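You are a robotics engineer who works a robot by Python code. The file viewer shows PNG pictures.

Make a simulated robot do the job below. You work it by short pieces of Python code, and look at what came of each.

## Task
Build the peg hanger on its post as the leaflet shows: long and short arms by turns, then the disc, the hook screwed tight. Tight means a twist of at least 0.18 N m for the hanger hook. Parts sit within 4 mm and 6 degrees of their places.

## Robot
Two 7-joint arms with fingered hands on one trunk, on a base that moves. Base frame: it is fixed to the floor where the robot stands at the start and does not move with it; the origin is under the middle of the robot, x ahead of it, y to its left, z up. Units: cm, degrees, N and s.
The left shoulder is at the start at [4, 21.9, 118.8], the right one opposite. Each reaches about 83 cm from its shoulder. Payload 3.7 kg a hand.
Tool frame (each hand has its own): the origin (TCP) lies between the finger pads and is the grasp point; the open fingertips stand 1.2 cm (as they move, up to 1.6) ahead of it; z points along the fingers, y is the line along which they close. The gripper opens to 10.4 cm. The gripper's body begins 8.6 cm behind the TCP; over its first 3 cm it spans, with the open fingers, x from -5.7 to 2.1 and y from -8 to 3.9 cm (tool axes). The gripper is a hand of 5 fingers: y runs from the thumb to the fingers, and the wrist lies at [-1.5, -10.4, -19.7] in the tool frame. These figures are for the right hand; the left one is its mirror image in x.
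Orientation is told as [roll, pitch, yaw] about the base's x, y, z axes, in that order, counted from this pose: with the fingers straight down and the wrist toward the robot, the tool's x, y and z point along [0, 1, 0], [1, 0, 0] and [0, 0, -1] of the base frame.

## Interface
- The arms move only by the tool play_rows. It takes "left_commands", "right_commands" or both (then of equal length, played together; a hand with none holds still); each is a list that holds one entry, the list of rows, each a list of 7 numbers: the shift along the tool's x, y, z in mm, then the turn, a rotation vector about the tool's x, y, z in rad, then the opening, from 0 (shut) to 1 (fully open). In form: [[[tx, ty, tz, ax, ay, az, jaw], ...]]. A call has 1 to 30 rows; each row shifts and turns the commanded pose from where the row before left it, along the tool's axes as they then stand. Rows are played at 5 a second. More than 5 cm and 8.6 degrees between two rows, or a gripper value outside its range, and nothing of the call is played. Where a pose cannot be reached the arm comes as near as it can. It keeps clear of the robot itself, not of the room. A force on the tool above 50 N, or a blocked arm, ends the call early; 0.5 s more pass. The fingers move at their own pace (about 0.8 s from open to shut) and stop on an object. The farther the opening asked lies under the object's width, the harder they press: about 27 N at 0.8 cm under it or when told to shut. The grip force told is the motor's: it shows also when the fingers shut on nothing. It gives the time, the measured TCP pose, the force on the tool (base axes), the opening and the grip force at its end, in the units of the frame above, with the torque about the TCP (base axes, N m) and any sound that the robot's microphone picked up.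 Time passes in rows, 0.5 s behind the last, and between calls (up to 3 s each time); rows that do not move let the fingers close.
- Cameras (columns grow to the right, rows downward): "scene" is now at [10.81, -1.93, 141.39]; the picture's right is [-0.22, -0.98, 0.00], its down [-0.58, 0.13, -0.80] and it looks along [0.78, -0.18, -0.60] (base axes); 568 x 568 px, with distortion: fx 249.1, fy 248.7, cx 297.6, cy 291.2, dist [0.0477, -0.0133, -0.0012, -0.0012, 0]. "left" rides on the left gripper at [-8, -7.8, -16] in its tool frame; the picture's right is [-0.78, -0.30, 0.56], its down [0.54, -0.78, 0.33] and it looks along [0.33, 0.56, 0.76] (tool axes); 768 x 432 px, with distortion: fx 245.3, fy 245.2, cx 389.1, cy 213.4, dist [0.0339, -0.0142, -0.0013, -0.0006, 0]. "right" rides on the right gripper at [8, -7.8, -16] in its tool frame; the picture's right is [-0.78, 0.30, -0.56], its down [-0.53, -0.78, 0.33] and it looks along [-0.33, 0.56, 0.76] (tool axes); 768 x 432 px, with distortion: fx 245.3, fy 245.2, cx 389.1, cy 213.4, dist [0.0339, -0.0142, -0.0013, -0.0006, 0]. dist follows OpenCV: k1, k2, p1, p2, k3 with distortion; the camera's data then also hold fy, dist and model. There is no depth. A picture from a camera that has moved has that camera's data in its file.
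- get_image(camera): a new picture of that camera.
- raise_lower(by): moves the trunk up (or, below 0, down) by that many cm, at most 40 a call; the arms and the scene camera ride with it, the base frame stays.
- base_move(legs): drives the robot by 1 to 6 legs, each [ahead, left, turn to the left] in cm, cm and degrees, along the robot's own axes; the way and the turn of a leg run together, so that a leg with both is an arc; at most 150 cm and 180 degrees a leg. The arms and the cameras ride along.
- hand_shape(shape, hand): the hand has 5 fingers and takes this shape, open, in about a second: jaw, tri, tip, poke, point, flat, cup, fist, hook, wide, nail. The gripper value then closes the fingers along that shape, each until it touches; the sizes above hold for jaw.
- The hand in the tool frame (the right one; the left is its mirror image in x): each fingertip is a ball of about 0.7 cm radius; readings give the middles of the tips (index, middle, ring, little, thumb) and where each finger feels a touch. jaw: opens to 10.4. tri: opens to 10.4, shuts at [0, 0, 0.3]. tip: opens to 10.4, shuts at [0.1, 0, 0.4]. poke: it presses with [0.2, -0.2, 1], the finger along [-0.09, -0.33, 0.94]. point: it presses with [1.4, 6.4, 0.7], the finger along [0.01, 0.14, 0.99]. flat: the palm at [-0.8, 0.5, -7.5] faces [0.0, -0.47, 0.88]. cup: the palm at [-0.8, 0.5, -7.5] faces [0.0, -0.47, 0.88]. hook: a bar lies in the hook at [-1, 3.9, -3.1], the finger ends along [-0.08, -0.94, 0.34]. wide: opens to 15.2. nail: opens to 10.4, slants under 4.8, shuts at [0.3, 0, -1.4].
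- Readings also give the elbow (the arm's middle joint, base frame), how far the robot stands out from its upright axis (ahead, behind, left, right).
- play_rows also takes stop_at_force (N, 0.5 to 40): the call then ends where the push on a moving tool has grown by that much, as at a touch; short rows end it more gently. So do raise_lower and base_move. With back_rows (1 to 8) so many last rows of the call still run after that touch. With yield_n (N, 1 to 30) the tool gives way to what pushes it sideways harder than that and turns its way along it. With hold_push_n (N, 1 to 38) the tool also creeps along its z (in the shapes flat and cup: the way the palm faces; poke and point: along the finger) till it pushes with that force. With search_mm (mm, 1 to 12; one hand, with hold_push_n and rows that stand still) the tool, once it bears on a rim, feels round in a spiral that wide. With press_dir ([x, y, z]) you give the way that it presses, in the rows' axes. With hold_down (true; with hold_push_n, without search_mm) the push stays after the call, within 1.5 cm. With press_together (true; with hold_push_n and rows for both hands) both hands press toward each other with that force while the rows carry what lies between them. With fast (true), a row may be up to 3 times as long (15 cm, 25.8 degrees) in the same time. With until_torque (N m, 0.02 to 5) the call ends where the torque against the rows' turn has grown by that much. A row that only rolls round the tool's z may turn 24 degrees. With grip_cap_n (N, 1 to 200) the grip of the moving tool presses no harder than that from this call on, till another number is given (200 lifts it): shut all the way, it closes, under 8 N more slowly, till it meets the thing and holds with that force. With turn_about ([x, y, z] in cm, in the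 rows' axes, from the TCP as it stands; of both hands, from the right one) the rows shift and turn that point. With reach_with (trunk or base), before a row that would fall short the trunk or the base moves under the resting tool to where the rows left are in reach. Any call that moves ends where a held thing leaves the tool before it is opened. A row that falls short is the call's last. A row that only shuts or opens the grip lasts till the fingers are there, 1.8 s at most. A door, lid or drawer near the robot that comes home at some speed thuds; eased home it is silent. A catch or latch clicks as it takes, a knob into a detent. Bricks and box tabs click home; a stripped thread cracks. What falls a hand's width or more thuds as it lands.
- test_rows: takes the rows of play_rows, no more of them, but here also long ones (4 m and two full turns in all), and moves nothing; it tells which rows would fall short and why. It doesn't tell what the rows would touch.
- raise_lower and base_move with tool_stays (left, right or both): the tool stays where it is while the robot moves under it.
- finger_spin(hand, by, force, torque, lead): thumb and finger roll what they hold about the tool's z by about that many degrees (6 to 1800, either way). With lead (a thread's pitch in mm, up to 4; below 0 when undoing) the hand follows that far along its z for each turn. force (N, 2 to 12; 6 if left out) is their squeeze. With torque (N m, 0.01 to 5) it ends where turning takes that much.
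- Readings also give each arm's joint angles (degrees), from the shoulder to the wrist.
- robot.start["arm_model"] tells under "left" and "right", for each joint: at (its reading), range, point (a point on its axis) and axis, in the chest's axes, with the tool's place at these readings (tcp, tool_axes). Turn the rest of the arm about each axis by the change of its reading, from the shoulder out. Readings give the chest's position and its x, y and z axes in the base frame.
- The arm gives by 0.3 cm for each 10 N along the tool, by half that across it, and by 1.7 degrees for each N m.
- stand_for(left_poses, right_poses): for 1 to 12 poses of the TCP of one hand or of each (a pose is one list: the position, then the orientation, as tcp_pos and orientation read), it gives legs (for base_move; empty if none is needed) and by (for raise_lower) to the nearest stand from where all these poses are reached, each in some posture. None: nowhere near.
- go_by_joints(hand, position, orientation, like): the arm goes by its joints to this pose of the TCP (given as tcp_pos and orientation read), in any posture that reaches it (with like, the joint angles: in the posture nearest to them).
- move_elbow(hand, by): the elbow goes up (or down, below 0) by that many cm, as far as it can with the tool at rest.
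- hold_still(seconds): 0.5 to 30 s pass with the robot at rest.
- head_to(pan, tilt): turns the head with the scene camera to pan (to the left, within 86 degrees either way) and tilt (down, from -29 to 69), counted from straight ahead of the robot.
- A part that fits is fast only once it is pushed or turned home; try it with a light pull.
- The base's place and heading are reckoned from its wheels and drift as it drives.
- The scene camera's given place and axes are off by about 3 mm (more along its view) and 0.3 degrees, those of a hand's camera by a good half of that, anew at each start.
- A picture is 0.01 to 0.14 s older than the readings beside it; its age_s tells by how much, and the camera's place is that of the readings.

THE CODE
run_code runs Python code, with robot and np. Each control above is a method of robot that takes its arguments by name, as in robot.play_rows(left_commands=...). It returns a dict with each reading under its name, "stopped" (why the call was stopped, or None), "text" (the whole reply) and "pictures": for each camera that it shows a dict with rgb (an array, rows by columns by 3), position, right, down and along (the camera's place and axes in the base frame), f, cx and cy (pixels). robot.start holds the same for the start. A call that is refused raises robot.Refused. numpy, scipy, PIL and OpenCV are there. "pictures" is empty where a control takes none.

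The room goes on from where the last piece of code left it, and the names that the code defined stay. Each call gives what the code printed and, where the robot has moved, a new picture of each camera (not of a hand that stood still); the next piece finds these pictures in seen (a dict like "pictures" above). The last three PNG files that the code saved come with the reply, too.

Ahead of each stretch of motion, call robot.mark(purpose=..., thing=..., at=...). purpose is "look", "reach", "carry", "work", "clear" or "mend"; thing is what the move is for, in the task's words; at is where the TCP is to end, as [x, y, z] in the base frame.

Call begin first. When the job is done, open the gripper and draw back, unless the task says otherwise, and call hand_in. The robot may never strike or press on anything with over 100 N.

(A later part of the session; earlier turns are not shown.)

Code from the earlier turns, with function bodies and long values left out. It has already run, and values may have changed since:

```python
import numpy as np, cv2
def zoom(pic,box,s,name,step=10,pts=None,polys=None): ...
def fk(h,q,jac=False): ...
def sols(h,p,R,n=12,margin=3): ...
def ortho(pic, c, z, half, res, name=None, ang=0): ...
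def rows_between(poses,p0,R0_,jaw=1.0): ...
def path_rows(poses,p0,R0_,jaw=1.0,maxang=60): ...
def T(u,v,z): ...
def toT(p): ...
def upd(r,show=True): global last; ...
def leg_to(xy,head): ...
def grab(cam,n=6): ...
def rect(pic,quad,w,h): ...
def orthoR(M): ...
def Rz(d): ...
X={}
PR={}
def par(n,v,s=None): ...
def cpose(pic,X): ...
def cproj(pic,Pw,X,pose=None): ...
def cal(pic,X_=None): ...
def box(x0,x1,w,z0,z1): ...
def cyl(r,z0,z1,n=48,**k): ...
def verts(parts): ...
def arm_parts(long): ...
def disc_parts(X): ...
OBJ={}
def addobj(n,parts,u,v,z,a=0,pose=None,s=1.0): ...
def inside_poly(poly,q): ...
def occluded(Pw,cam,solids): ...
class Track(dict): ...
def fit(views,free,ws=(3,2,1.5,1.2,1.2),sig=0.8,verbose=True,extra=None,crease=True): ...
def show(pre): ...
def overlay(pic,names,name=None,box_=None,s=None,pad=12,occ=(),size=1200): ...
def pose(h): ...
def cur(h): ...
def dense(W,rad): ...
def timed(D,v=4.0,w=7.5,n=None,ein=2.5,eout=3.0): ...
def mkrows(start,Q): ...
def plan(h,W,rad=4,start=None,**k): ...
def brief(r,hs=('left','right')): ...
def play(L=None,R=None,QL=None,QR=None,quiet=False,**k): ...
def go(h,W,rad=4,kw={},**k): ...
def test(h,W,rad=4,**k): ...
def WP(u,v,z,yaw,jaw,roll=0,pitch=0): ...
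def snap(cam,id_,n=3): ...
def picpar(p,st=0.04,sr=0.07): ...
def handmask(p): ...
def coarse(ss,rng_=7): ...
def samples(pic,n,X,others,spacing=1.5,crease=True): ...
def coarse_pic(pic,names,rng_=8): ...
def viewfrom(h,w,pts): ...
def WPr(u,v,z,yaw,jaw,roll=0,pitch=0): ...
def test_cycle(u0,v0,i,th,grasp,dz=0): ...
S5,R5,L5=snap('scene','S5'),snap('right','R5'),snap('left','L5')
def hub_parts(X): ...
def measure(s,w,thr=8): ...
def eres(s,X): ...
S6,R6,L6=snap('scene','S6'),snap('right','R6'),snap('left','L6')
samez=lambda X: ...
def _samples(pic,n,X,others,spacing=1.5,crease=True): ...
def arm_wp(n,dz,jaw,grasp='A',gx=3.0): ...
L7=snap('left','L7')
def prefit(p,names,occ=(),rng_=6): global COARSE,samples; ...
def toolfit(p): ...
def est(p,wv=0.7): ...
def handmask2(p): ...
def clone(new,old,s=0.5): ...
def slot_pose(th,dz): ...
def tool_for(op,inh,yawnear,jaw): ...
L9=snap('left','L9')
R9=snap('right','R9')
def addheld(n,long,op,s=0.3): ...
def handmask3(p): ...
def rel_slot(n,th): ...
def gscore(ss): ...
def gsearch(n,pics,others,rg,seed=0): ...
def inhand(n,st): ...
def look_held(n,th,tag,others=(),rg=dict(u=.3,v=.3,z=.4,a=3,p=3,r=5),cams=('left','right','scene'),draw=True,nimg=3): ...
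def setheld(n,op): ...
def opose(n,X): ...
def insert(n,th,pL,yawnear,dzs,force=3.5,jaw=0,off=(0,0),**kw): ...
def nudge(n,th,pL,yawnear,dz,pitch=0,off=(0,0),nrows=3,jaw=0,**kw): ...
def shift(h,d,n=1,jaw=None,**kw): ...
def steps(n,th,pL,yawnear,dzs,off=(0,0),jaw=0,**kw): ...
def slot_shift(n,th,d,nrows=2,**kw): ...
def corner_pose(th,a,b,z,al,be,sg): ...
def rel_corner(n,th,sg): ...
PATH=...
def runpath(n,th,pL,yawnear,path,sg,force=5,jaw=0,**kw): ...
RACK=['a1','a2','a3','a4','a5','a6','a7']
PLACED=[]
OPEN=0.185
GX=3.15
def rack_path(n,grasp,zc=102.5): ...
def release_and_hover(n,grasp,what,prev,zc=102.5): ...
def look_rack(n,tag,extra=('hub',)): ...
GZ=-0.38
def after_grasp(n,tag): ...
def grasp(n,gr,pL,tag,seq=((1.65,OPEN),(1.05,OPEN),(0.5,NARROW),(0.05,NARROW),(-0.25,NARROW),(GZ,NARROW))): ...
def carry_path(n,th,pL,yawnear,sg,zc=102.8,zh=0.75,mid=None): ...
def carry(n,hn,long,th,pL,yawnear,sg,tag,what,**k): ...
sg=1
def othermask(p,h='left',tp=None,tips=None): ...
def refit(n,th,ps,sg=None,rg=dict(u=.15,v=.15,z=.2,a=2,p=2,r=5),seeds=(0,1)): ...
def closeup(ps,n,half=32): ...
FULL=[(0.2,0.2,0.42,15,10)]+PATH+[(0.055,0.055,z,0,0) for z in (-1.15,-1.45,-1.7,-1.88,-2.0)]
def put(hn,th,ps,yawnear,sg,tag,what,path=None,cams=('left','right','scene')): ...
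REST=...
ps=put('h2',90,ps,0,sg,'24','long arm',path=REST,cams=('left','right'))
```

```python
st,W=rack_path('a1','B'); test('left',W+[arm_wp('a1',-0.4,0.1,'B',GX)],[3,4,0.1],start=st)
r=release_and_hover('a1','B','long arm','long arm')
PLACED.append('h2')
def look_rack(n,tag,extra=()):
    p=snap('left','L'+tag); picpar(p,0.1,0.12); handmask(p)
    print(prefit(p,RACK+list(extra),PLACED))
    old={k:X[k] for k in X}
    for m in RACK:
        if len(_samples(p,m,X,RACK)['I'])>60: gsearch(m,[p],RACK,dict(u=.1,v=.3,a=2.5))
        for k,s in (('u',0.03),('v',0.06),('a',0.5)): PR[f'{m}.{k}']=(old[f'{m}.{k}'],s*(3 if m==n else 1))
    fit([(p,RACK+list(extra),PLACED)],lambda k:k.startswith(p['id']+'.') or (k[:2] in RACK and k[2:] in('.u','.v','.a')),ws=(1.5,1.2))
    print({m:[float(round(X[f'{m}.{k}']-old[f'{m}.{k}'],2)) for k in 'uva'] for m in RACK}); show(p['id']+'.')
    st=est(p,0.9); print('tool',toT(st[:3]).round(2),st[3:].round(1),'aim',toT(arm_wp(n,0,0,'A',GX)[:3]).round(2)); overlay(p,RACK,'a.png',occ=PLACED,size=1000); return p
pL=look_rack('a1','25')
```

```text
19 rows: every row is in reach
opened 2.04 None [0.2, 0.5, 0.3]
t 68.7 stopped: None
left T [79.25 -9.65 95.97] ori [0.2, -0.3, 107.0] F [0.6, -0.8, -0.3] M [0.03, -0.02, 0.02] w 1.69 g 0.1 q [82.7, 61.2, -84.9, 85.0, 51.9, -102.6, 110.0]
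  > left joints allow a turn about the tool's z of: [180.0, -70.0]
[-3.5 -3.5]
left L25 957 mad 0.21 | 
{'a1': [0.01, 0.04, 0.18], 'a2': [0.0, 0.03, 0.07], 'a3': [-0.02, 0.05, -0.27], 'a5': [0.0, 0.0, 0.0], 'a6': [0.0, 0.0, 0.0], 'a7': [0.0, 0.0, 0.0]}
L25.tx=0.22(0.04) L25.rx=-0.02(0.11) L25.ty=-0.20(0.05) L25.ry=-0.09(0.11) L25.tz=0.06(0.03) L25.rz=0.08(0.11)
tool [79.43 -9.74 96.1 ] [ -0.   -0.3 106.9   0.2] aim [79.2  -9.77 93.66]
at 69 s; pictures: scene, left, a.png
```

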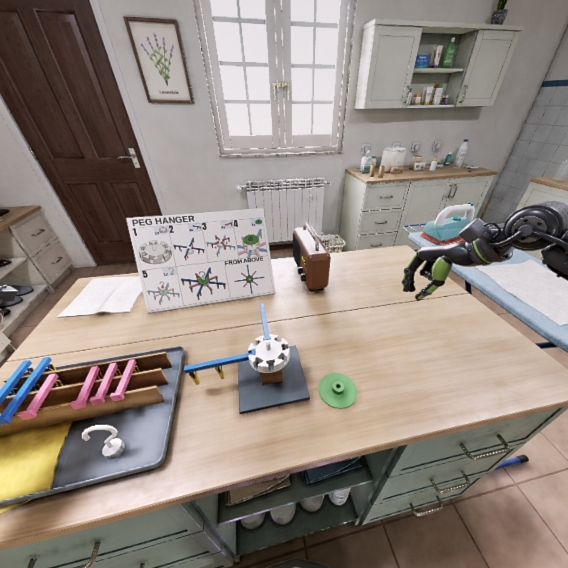

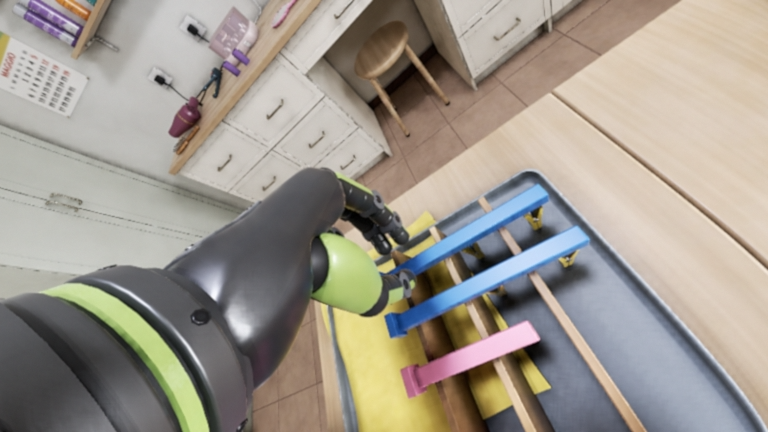

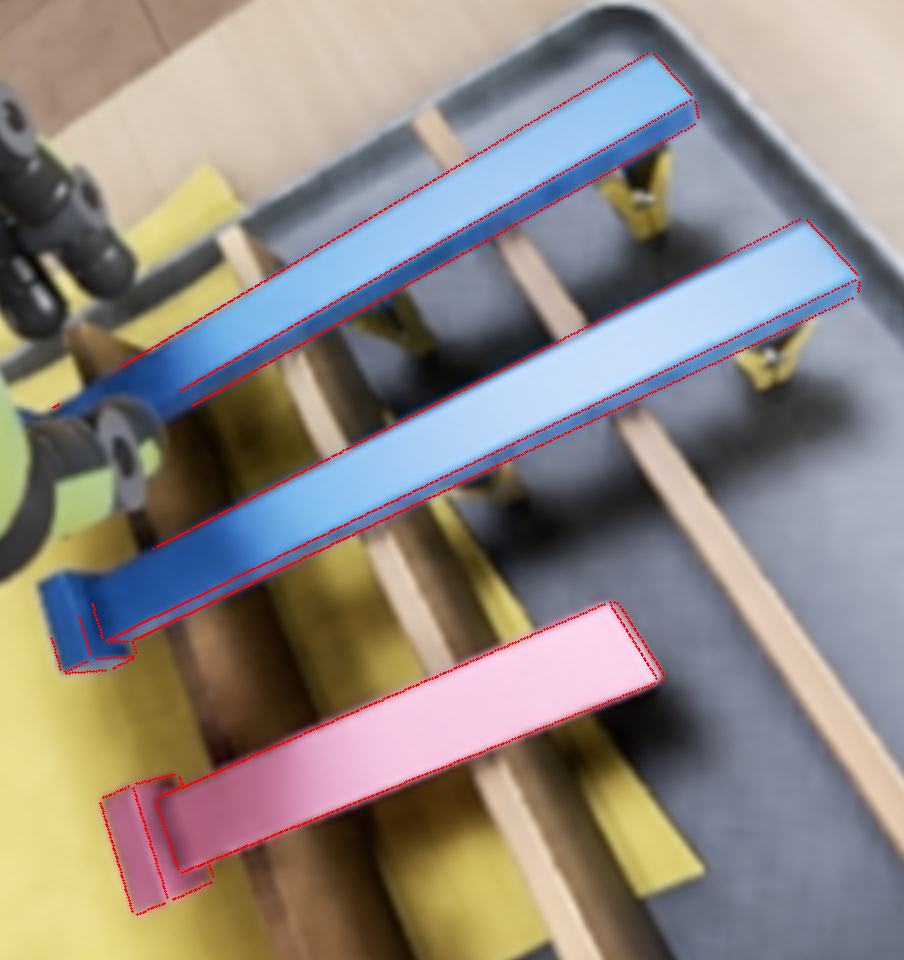

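```python
SEQ=((1.7,OPEN),(1.0,OPEN),(0.35,OPEN),(-0.15,OPEN),(GZ,OPEN))
def after_grasp(n,tag):
    p=snap('left','L'+tag); picpar(p,0.1,0.12); handmask3(p); rest=[m for m in RACK if m!=n and len(_samples(p,m,X,RACK)['I'])>40]
    for k,s in (('u',0.05),('v',0.3),('a',3)): PR[f'{n}.{k}']=(X[f'{n}.{k}'],s)
    if rest: print(prefit(p,rest,PLACED+[n]))
    print(gsearch(n,[p],RACK,dict(u=.3,v=.5,a=4)))
    PR[n+'.u']=(X[n+'.u'],0.3)
    fit([(p,[n],rest)],lambda k:k[:2]==n and k[2:] in('.u','.v','.a'),ws=(1.5,1.2))
    st=est(p); inh=inhand(n,st); print('tool',toT(st[:3]).round(2),'in hand',inh[0].round(2),'yaw',np.degrees(np.arctan2(inh[1][1,0],inh[1][0,0])).round(1))
    overlay(p,RACK,'a.png',occ=PLACED,size=1000); return p
pL=grasp('a1','B',pL,'26',seq=SEQ)
if pL:
  for sg in (1,-1):
    st,W,INH=carry_path('a1',-90,pL,0,sg,zc=106); test('left',W+[tool_for(slot_pose(-90,-1.9),INH,0,0)],[2.5,2.5,0.1],start=st)
```

```text
t 70.2 stopped: None
left T [79.08 -9.75 93.33] ori [0.0, -0.4, 107.3] F [0.2, -0.5, 0.2] M [-0.01, 0.02, 0.01] w 1.69 g 0.0 q [79.3, 60.7, -85.3, 84.5, 51.0, -100.0, 112.4]
  > left_touch: [-, [1.53, 1.79, 0.85], -, -, -]
  > left joints allow a turn about the tool's z of: [180.0, -70.0]
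t 71.1 stopped: None
left T [79.1  -9.74 93.32] ori [0.0, -0.3, 107.3] F [0.5, -0.4, -0.3] M [0.03, -0.02, -0.05] w 0.64 g 20.0 q [79.3, 60.7, -85.3, 84.5, 51.0, -100.0, 112.4]
  > left_mean force: [0.13, 0.06, 0.06]
  > left_touch: [[-0.88, 0.51, 0.43], [0.88, 0.51, 0.47], -, -, [0.02, -0.73, 0.29]]
  > right_mean force: [0.28, 0.15, 0.0]
  > left joints allow a turn about the tool's z of: [180.0, -70.0]
[-2.5  0. ]
(1486, 1728)
left L26 317 mad 0.29 | 
tool [79.23 -9.8  93.28] in hand [ 3.18 -0.11 -0.38] yaw 179.7
25 rows: every row is in reach
25 rows: every row is in reach
at 71 s; pictures: scene, left, a.png
```

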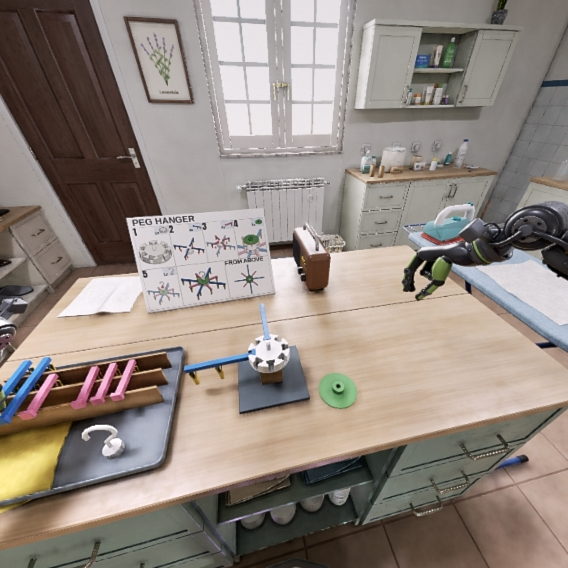

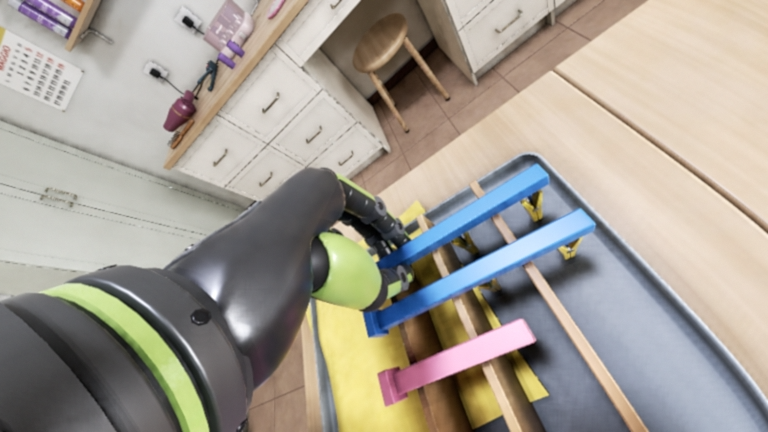

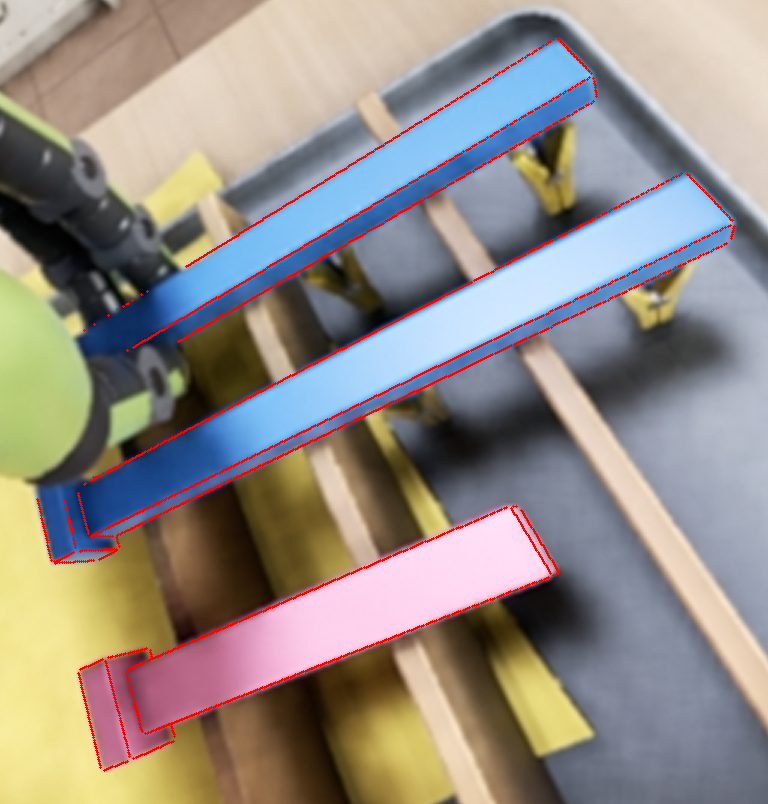

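```python
sg=-1
setheld('h2',slot_pose(90,-1.78)); X['h2.p']=1.8
ps=carry('a1','h3',1,-90,pL,0,sg,'27','long arm',zc=106)
```

```text
t 77.0 stopped: None
left T [ 78.11 -69.56  99.71] ori [-15.6, -9.8, 19.1] F [-0.3, -0.8, 0.0] M [0.04, 0.01, 0.03] w 0.55 g 20.1 q [92.4, 9.3, -97.2, 103.9, 40.9, -77.6, 109.5]
  > left_touch: [[-0.93, 0.61, 0.42], [0.78, 0.6, 0.37], -, -, [0.01, -0.61, 0.34]]
  > left joints allow a turn about the tool's z of: [190.0, -100.0]
Traceback (most recent call last):
  File "code38", line 9, in look_held
    prefit(p,['hub']+list(others),[n],4); ps.append(p)
    ~~~~~~^^^^^^^^^^^^^^^^^^^^^^^^^^^^^^
  File "code32", line 7, in prefit
    d=coarse_pic(p,names,rng_)
  File "code19", line 8, in coarse_pic
    return _c([_samples(pic,n,X,names) for n in names],rng_)
  File "code15", line 11, in coarse
    gx=cv2.remap(pic['_g'][0],mx,my,cv2.INTER_LINEAR)[0];gy=cv2.remap(pic['_g'][1],mx,my,cv2.INTER_LINEAR)[0]
       ~~~~~~~~~^^^^^^^^^^^^^^^^^^^^^^^^^^^^^^^^^^^^^
cv2.error: OpenCV(4.12.0) /io/opencv/modules/imgproc/src/imgwarp.cpp:1703: error: (-215:Assertion failed) !_map1.empty() in function 'remap'
at 77 s; pictures: scene, left
```

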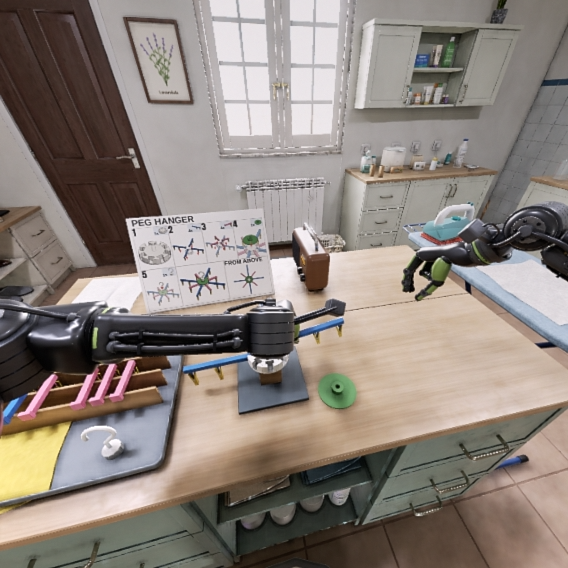

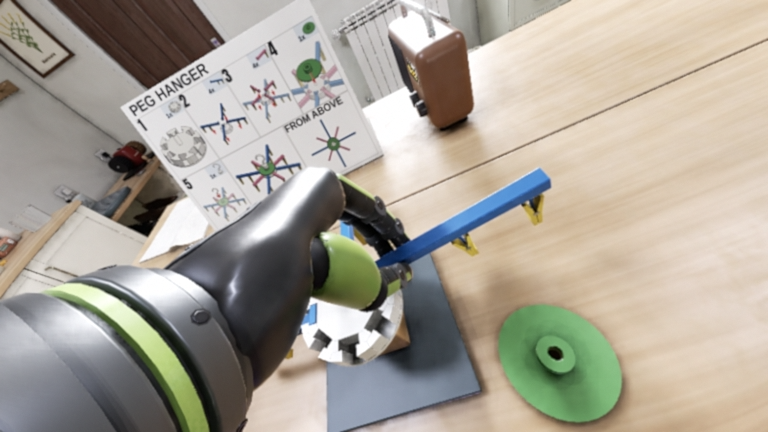

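```python
par('pW',15.9,0.3); par('pT',0.7,0.3)
addobj('plate',lambda X:[dict(box(-X['pW']/2,X['pW']/2,X['pW'],-X['pT'],0))],X['hub.u'],X['hub.v'],87.1,X['hub.a'])
VS=[(L9,['hub','plate','discT'],['h1x']),(R9,['hub','plate','discT']),(R5,['hub','plate','discT']),(R6,['hub','plate','discT']),(L6,['hub','plate']),(L7,['hub','plate','discT']),(S6,['hub','plate','discT']),(S5,['hub','plate','discT'])]
clone('h1x','h1'); par('h1x.p',0);par('h1x.r',0); setheld('h1x',slot_pose(0,0.87))
for p,*_ in VS: print(coarse_pic(p,['plate'],4),end='')
fit(VS,lambda k:k.startswith(('plate','pW','pT','discT')),ws=(3,2.5,2,1.5))
fit(VS,lambda k:k.startswith(('plate','pW','pT','discT')) or k.split('.')[0] in [p['id'] for p,*_ in VS],ws=(1.5,1.2)); show(['plate','pW','pT','discT'])
STAT=['hub','plate','discT']
def look_held(n,th,tag,others=(),rg=dict(u=.3,v=.3,z=.4,a=3,p=3,r=5),cams=('left','right','scene'),draw=True,nimg=3,handm=None):
    ps=[]
    for c in cams:
        p=snap(c,c[0].upper()+tag,nimg); picpar(p,0.1,0.12)
        handmask3(p) if c=='left' else othermask(p)
        if c=='right': p['mask']=cv2.erode(p['mask'].astype(np.uint8),np.ones((3,3),np.uint8))>0
        if sum(len(_samples(p,m,X,STAT)['I']) for m in STAT)<60: continue
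        prefit(p,STAT,[n]+list(others),4); ps.append(p)
    if rg: print(gsearch(n,ps,['hub',n]+list(others),rg),gsearch(n,ps,['hub',n]+list(others),{k:v/2 for k,v in rg.items()},1))
    for k in 'uvza': PR[f'{n}.{k}']=(X[f'{n}.{k}'],1 if k!='a' else 5)
    ids=[p['id'] for p in ps]
    fit([(p,STAT+[n],others) for p in ps],lambda k:k.split('.')[0] in [n]+ids,ws=(1.5,1.2,1.2)); rel_slot(n,th); show(n+'.')
    if draw:
        for p,f in zip(ps,('a.png','b.png','c.png')): overlay(p,['hub',n],f,occ=others,size=1000)
    return ps
ps=look_held('h3',-90,'27',others=PLACED,rg=dict(u=.5,v=.5,z=.5,a=4,p=4,r=5)); rel_corner('h3',-90,sg); print('in hand',inhand('h3',est(ps[0]))[0].round(2))
```

```text
[1.5 0. ][ 1.  -1.5][-2.  -0.5][ 0.5 -1.5][ 0.5 -1.5][ 0. -1.][-0.5 -2. ][-1.  -0.5]left L9 1196 mad 0.21 | right R9 1218 mad 0.15 | right R5 1071 mad 0.20 | right R6 1208 mad 0.14 | left L6 875 mad 0.25 | left L7 729 mad 0.15 | scene S6 581 mad 0.20 | scene S5 580 mad 0.20 | 
left L9 1189 mad 0.18 | right R9 1207 mad 0.13 | right R5 1060 mad 0.18 | right R6 1197 mad 0.12 | left L6 851 mad 0.19 | left L7 716 mad 0.14 | scene S6 578 mad 0.19 | scene S5 579 mad 0.18 | 
plate.u=78.06(0.01) plate.v=-63.25(0.01) plate.z=87.41(0.01) plate.a=-0.98(0.04)
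pW=15.92(0.01)
pT=0.92(0.02)
discT.u=70.95(0.01) discT.v=-78.29(0.01) discT.z=86.40(0.02) discT.a=-0.00(0.01) discT.p=0.02(0.09) discT.r=0.01(0.09)
(2121, 3701) (3609, 3612)
left L27 1175 mad 0.28 | right R27 1193 mad 0.15 | scene S27 337 mad 0.18 | 
h3: head bottom radial -0.528 side 0.412 above 1.282; yaw 0.91 pitch -11.06 roll 3.34
h3.u=78.40(0.03) h3.v=-65.94(0.07) h3.z=99.20(0.05) h3.a=-90.09(0.13) h3.p=-11.06(0.19) h3.r=3.34(0.50)
corner a,b,z [-0.436  0.464  1.134]
in hand [ 3.69  0.24 -0.32]
at 77 s; pictures: a.png, b.png, c.png
```

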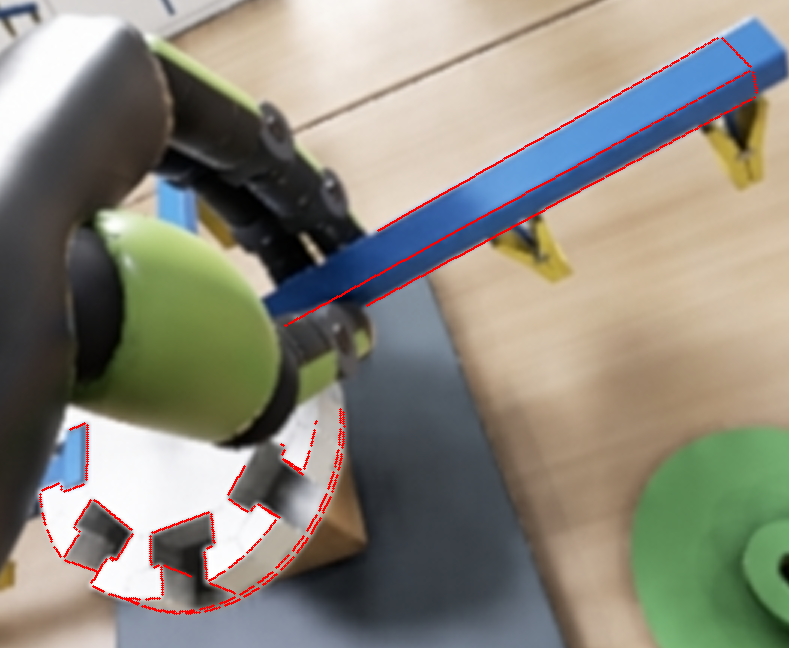

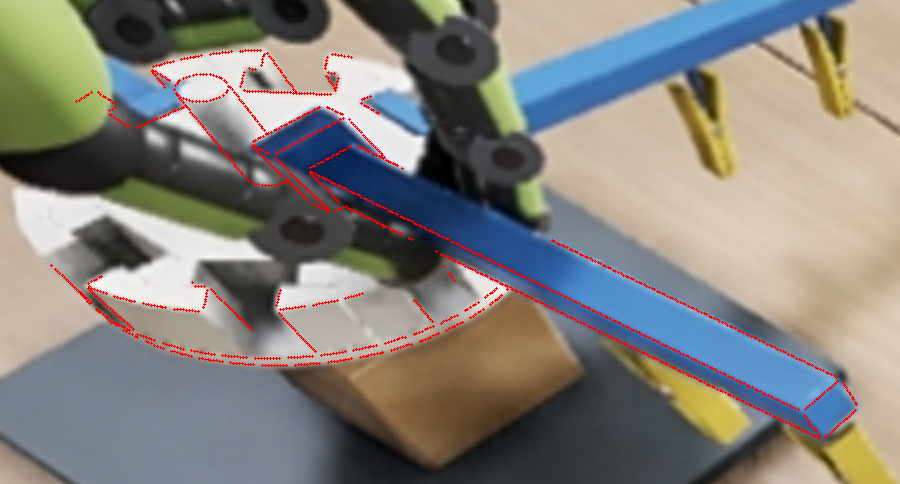

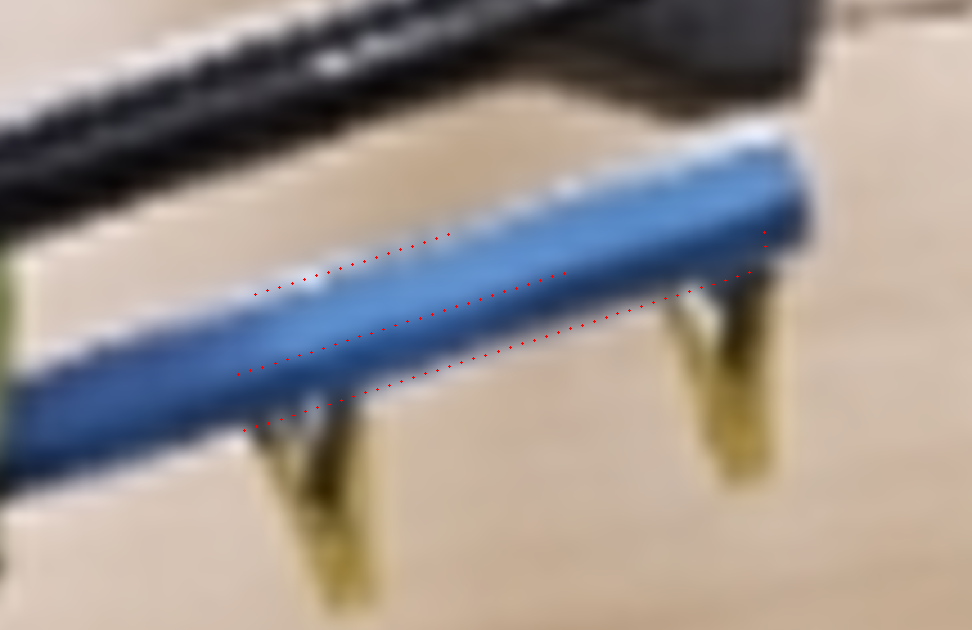

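```python
def gscore(ss):
    tot=0
    for s in ss:
        pic=s['pic']
        if not len(s['I']): continue
        if '_g' not in pic:
            f=cv2.GaussianBlur(pic['rgb'].astype(np.float32),(0,0),0.8); pic['_g']=(cv2.Sobel(f,-1,1,0)/8,cv2.Sobel(f,-1,0,1)/8)
        t,R=OBJ[s['n']]['pose'](X,pic); Vw=verts(OBJ[s['n']]['parts'](X))@R.T+t
        if '_cp' not in s:
            s['_cp']=cpose(pic,X); s['_w']=np.where(np.linalg.norm(Vw[s['J']]-Vw[s['I']],axis=1)>4,0.4,2.0)
        q=cproj(pic,Vw[s['I']]+(Vw[s['J']]-Vw[s['I']])*s['F'][:,None],X,s['_cp']).astype(np.float32); tg=s['tg']
        gx=cv2.remap(pic['_g'][0],q[None,:,0],q[None,:,1],cv2.INTER_LINEAR)[0];gy=cv2.remap(pic['_g'][1],q[None,:,0],q[None,:,1],cv2.INTER_LINEAR)[0]
        tot+=(s['_w']*np.sqrt(np.linalg.norm(gx*tg[:,1:]-gy*tg[:,:1],axis=1))).sum()
    return tot
def from_hand(n,pL,inh):
    t_,R_=toolfit(pL); setheld(n,(t_+R_@inh[0],R_@inh[1]))
    for k in 'uvz': PR[f'{n}.{k}']=(X[f'{n}.{k}'],0.5)
    for k in 'apr': PR[f'{n}.{k}']=(X[f'{n}.{k}'],4)
from_hand('h3',ps[0],INH); rel_slot('h3',-90)
refit('h3',-90,ps,sg,rg=dict(u=.25,v=.25,z=.25,a=2,p=3,r=5)); print('in hand',inhand('h3',est(ps[0]))[0].round(2))
for p,f in zip(ps,('a.png','b.png','c.png')): overlay(p,['hub','h3'],f,occ=PLACED,size=1200)
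```

```text
h3: head bottom radial 0.059 side 0.202 above 1.504; yaw 0.15 pitch -15.45 roll 9.87
(1806, 2410) h3: head bottom radial -0.020 side 0.262 above 1.655; yaw 0.27 pitch -12.45 roll 7.35
(2358, 2370) h3: head bottom radial -0.020 side 0.279 above 1.682; yaw 0.35 pitch -12.05 roll 7.74
left L27 557 mad 0.17 | right R27 549 mad 0.22 | scene S27 44 mad 0.11 | 
h3: head bottom radial -0.078 side 0.250 above 1.638; yaw 0.39 pitch -12.36 roll 4.45
h3.u=78.21(0.02) h3.v=-66.36(0.03) h3.z=99.55(0.03) h3.a=-90.61(0.13) h3.p=-12.36(0.18) h3.r=4.45(0.44)
corner a,b,z [0.012 0.308 1.464]
in hand [ 3.15  0.08 -0.61]
at 77 s; pictures: a.png, b.png, c.png
```

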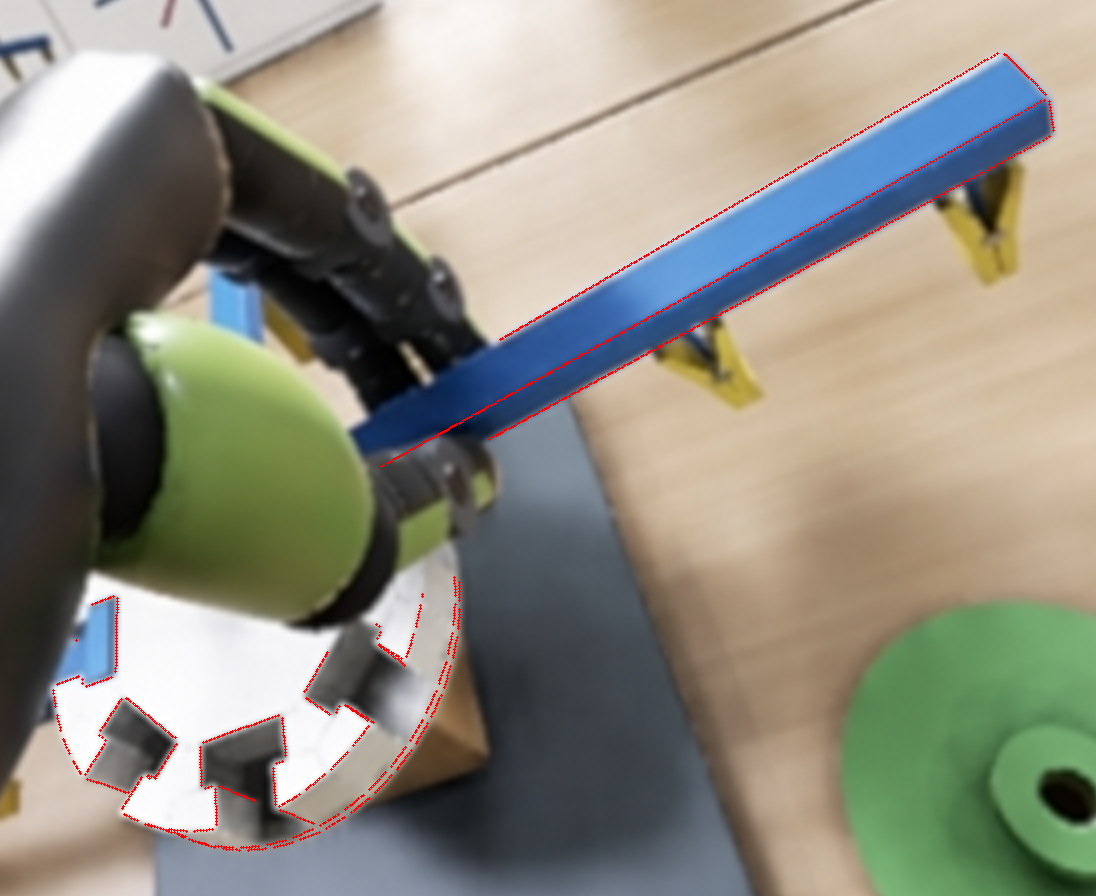

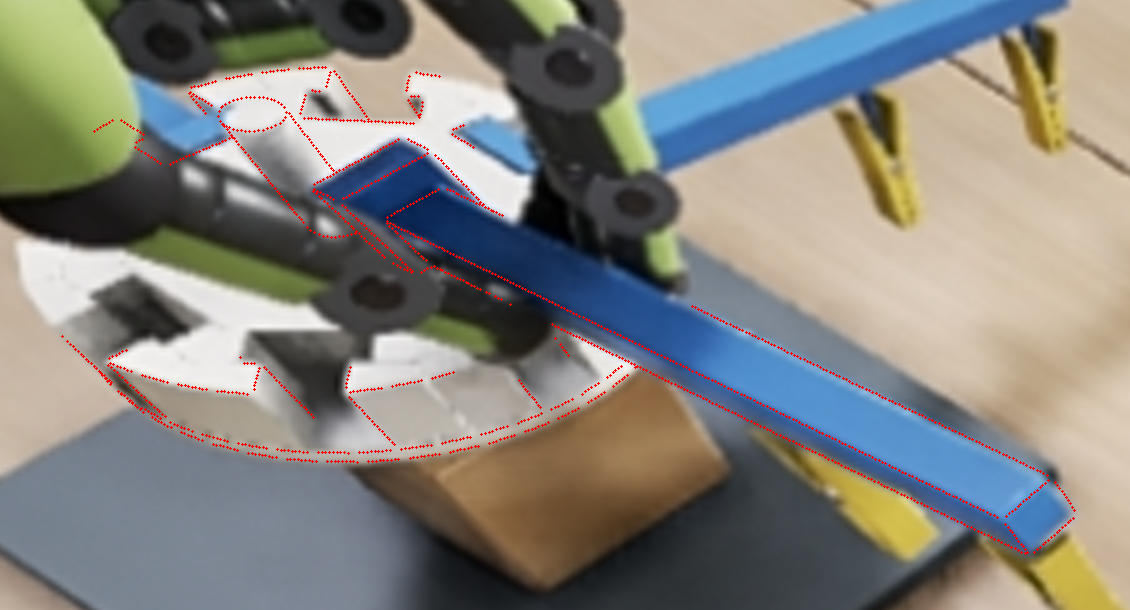

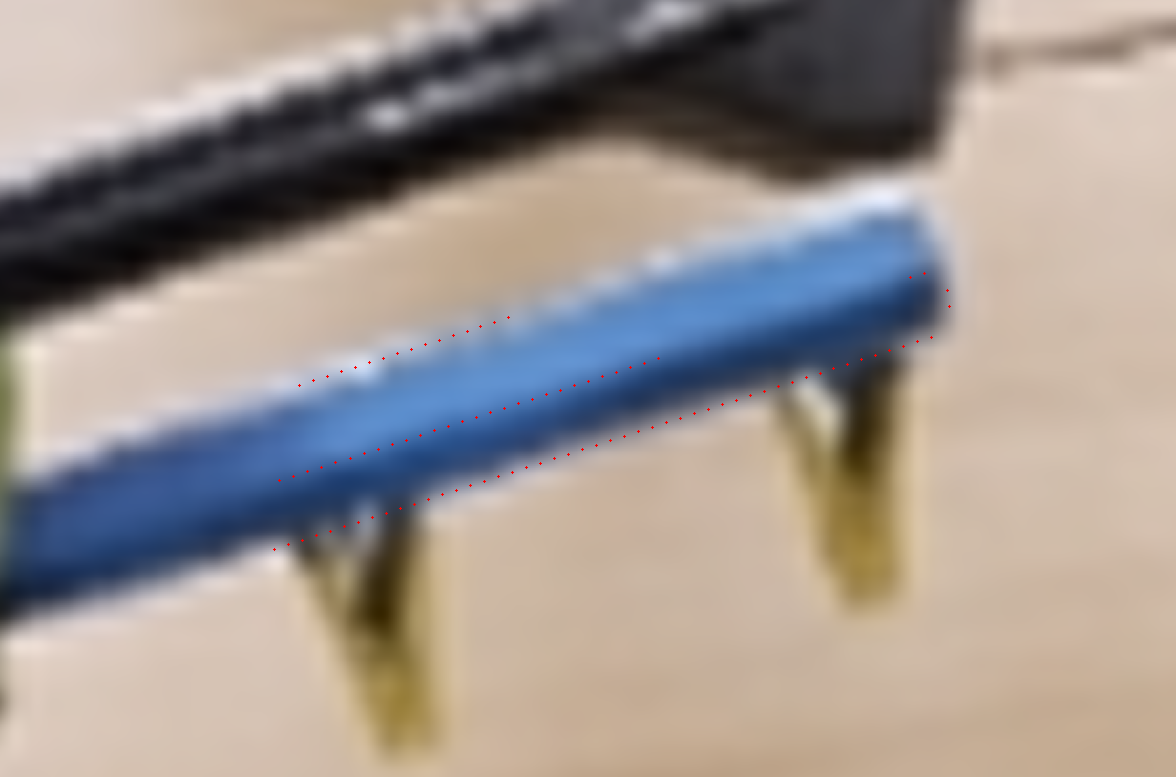

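```python
PATH=[(0.2,0.2,0.12,15,10),(0.2,0.2,-0.05,15,10),(0.16,0.18,-0.2,15,10),(0.08,0.1,-0.27,15,10),(0.05,-0.05,-0.33,15,10),(0.09,-0.03,-0.47,13,8),(0.1,0.01,-0.6,9,5),(0.09,0.04,-0.72,4,2),(0.07,0.055,-0.9,0,0)]
END=[(0.07,0.055,z,0,0) for z in (-1.2,-1.5,-1.72,-1.88,-2.0)]
FULL=PATH+END
def approach(hn,th,ps,yawnear,sg,tag,zs=(1.0,0.6,0.35),cams=('left','right','scene')):
    st=est(ps[0]); inh=inhand(hn,st); Q=np.array([tool_for(corner_pose(th,0.2,0.2,z,15,10,sg),inh,yawnear,0) for z in zs])
    if len(zs)>2: Q[0,3:6]=st[3:6]+0.6*(Q[0,3:6]-st[3:6]); Q[0,:2]=st[:2]+0.6*(Q[0,:2]-st[:2])
    r=play(L=mkrows(st,Q),QL=Q); setheld(hn,corner_pose(th,0.2,0.2,zs[-1],15,10,sg))
    for k in 'pr': PR[f'{hn}.{k}']=(X[f'{hn}.{k}'],3)
    ps=look_held(hn,th,tag,others=PLACED,rg=dict(u=.25,v=.25,z=.25,a=2,p=2,r=3),cams=cams); rel_corner(hn,th,sg); print('in hand',inhand(hn,est(ps[0]))[0].round(2)); return ps
robot.mark(purpose='work',thing='long arm',at=tool_for(slot_pose(-90,-1.8),INH,0,0)[:3].round(1).tolist())
ps=approach('h3',-90,ps,0,sg,'28')
```

```text
t 78.0 stopped: None
left T [ 77.88 -69.84  98.62] ori [-18.3, -14.9, 20.6] F [-0.2, -0.3, 1.1] M [-0.03, 0.02, -0.01] w 0.55 g 19.9 q [89.9, 9.2, -99.6, 106.9, 31.4, -79.3, 115.7]
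  > left_touch: [[-0.88, 0.58, 0.37], [0.78, 0.63, 0.42], -, -, [0.0, -0.59, 0.33]]
  > left joints allow a turn about the tool's z of: [210.0, -90.0]
(2240, 2517) (2487, 2487)
left L28 1081 mad 0.24 | right R28 1087 mad 0.16 | scene S28 280 mad 0.18 | 
h3: head bottom radial 0.268 side 0.139 above 0.642; yaw -0.06 pitch -14.48 roll 9.86
h3.u=77.99(0.02) h3.v=-66.66(0.02) h3.z=98.53(0.02) h3.a=-91.06(0.11) h3.p=-14.48(0.15) h3.r=9.86(0.42)
corner a,b,z [0.379 0.212 0.375]
in hand [ 3.12  0.11 -0.67]
at 78 s; pictures: scene, left, a.png, b.png, c.png
```

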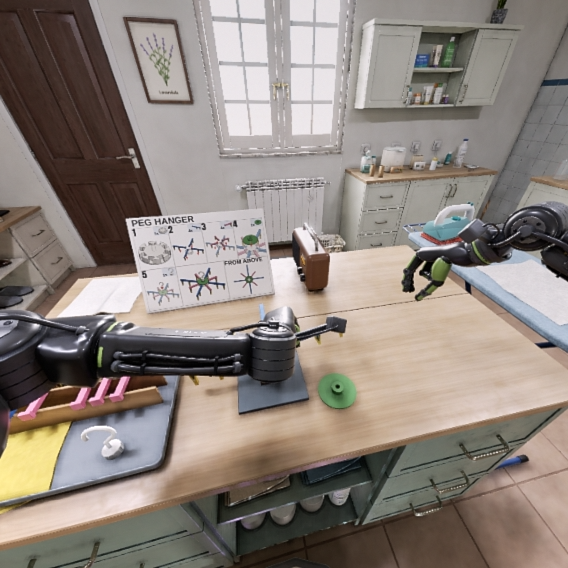

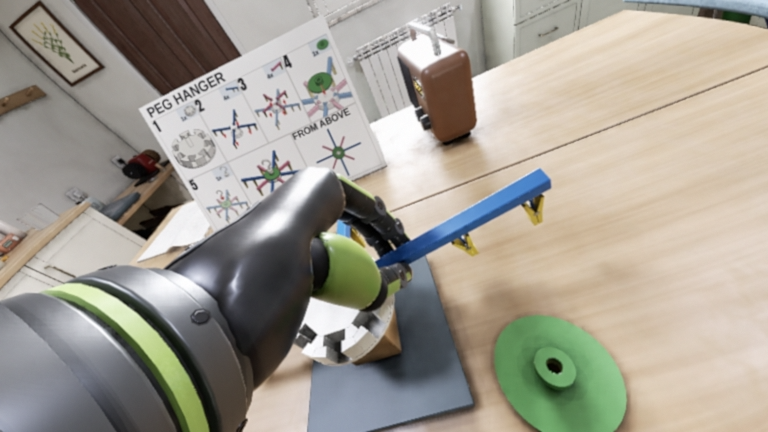

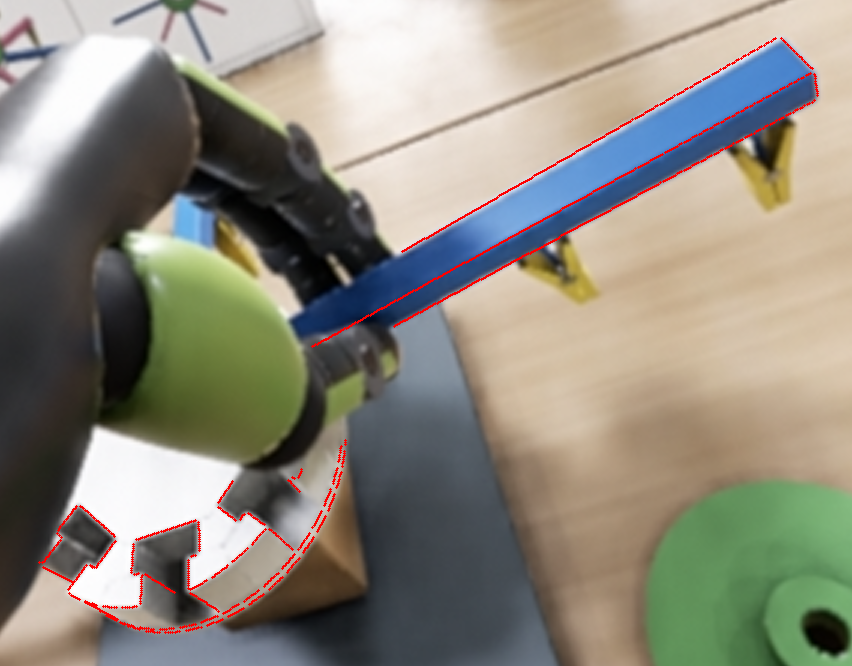

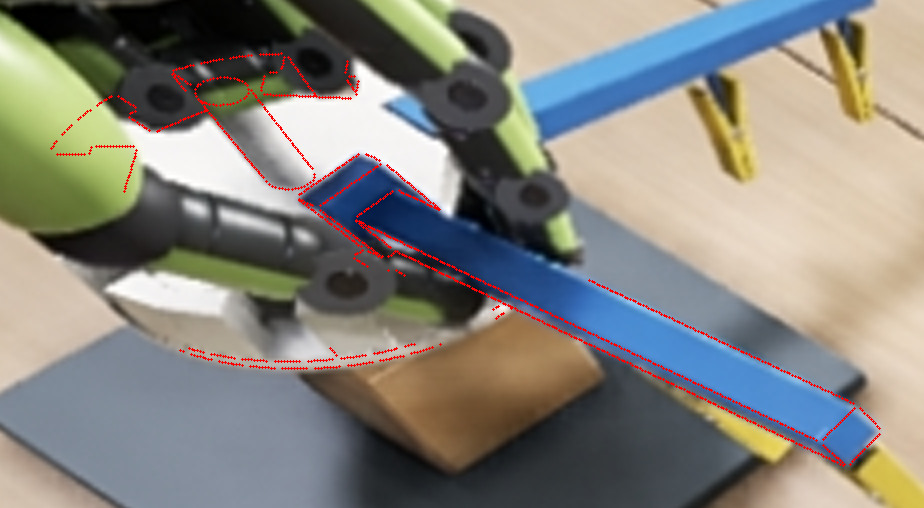

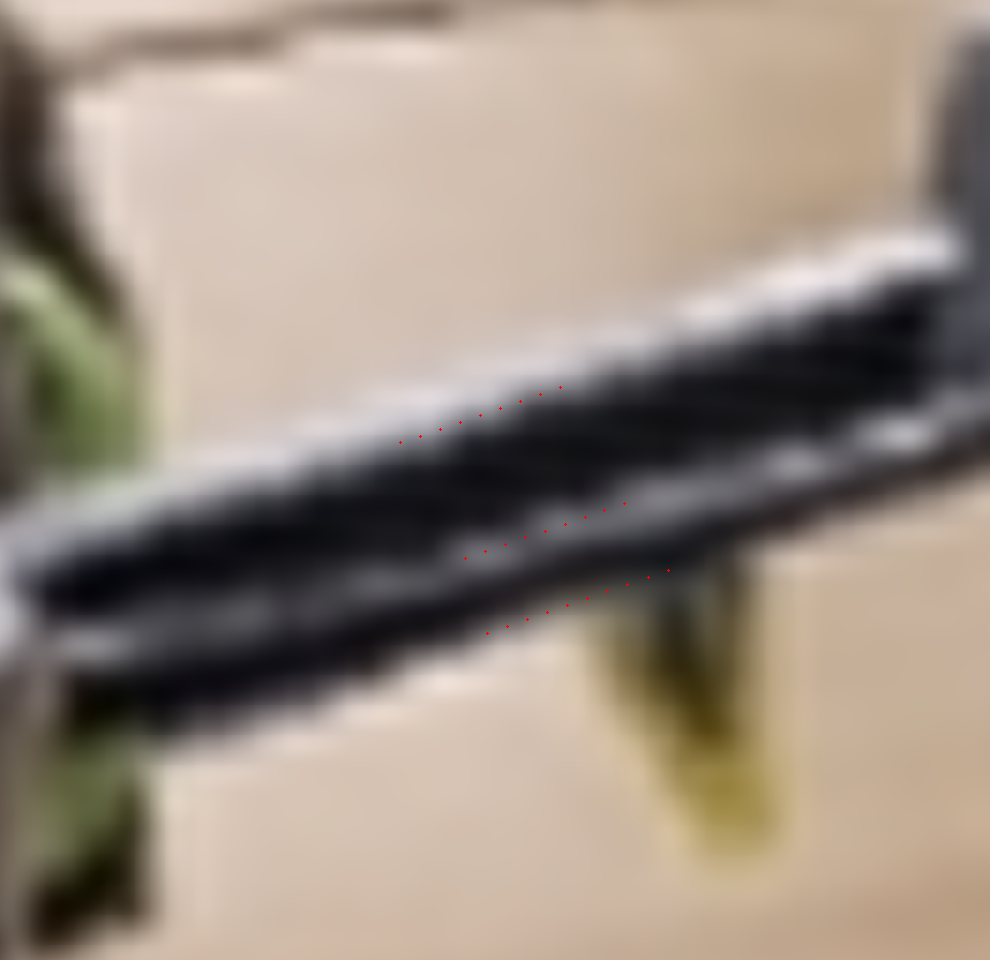

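```python
def put(hn,th,ps,yawnear,sg,tag,what,path=None,cams=('left','right','scene'),force=7):
    robot.mark(purpose='work',thing=what,at=tool_for(slot_pose(th,-1.8),inhand(hn,est(ps[0])),yawnear,0)[:3].round(1).tolist())
    r=runpath(hn,th,ps[0],yawnear,path or FULL,sg,force=force)
    if not r['stopped']: setheld(hn,slot_pose(th,-1.75)); X[hn+'.p']=1.5; par(hn+'.p',1.5,3);par(hn+'.r',0,2)
    ps=look_held(hn,th,tag,others=PLACED,rg=dict(u=.15,v=.15,z=.5,a=2.5,p=3,r=3) if not r['stopped'] else dict(u=.3,v=.3,z=.4,a=4,p=4,r=5),cams=cams); return ps
ps=put('h3',-90,ps,0,sg,'29','long arm',cams=('left','right'))
```

```text
t 81.1 stopped: stopped in row 13 (left hand): the force on the tool changed by as much as was asked; the commanded pose now lies on the row's line, as far along as the tool got
left T [ 77.85 -69.89  96.04] ori [-3.4, -5.4, 16.7] F [-0.3, -2.1, 3.1] M [0.05, 0.01, -0.03] w 0.43 g 19.9 q [91.9, 2.2, -99.7, 94.9, 47.8, -81.3, 100.2]
  > left_touch: [[-0.87, 0.54, 0.4], [0.71, 0.52, 0.32], -, -, [-0.15, -0.72, 0.26]]
  > left joints allow a turn about the tool's z of: [160.0, -80.0]
  > stopped in row 13 (left hand): the force on the tool changed by as much as was asked; the commanded pose now lies on the row's line, as far along as the tool got
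predicted h3: head bottom radial 0.062 side -0.084 above -1.408; yaw 0.04 pitch -0.07 roll -0.18
(1178, 1877) (1959, 2008)
left L29 1221 mad 0.18 | right R29 982 mad 0.16 | 
h3: head bottom radial 0.094 side -0.156 above -0.759; yaw 0.37 pitch 7.12 roll -2.19
h3.u=77.93(0.02) h3.v=-66.91(0.02) h3.z=97.17(0.04) h3.a=-90.63(0.14) h3.p=7.12(0.27) h3.r=-2.19(0.42)
at 81 s; pictures: scene, left, a.png, b.png
```

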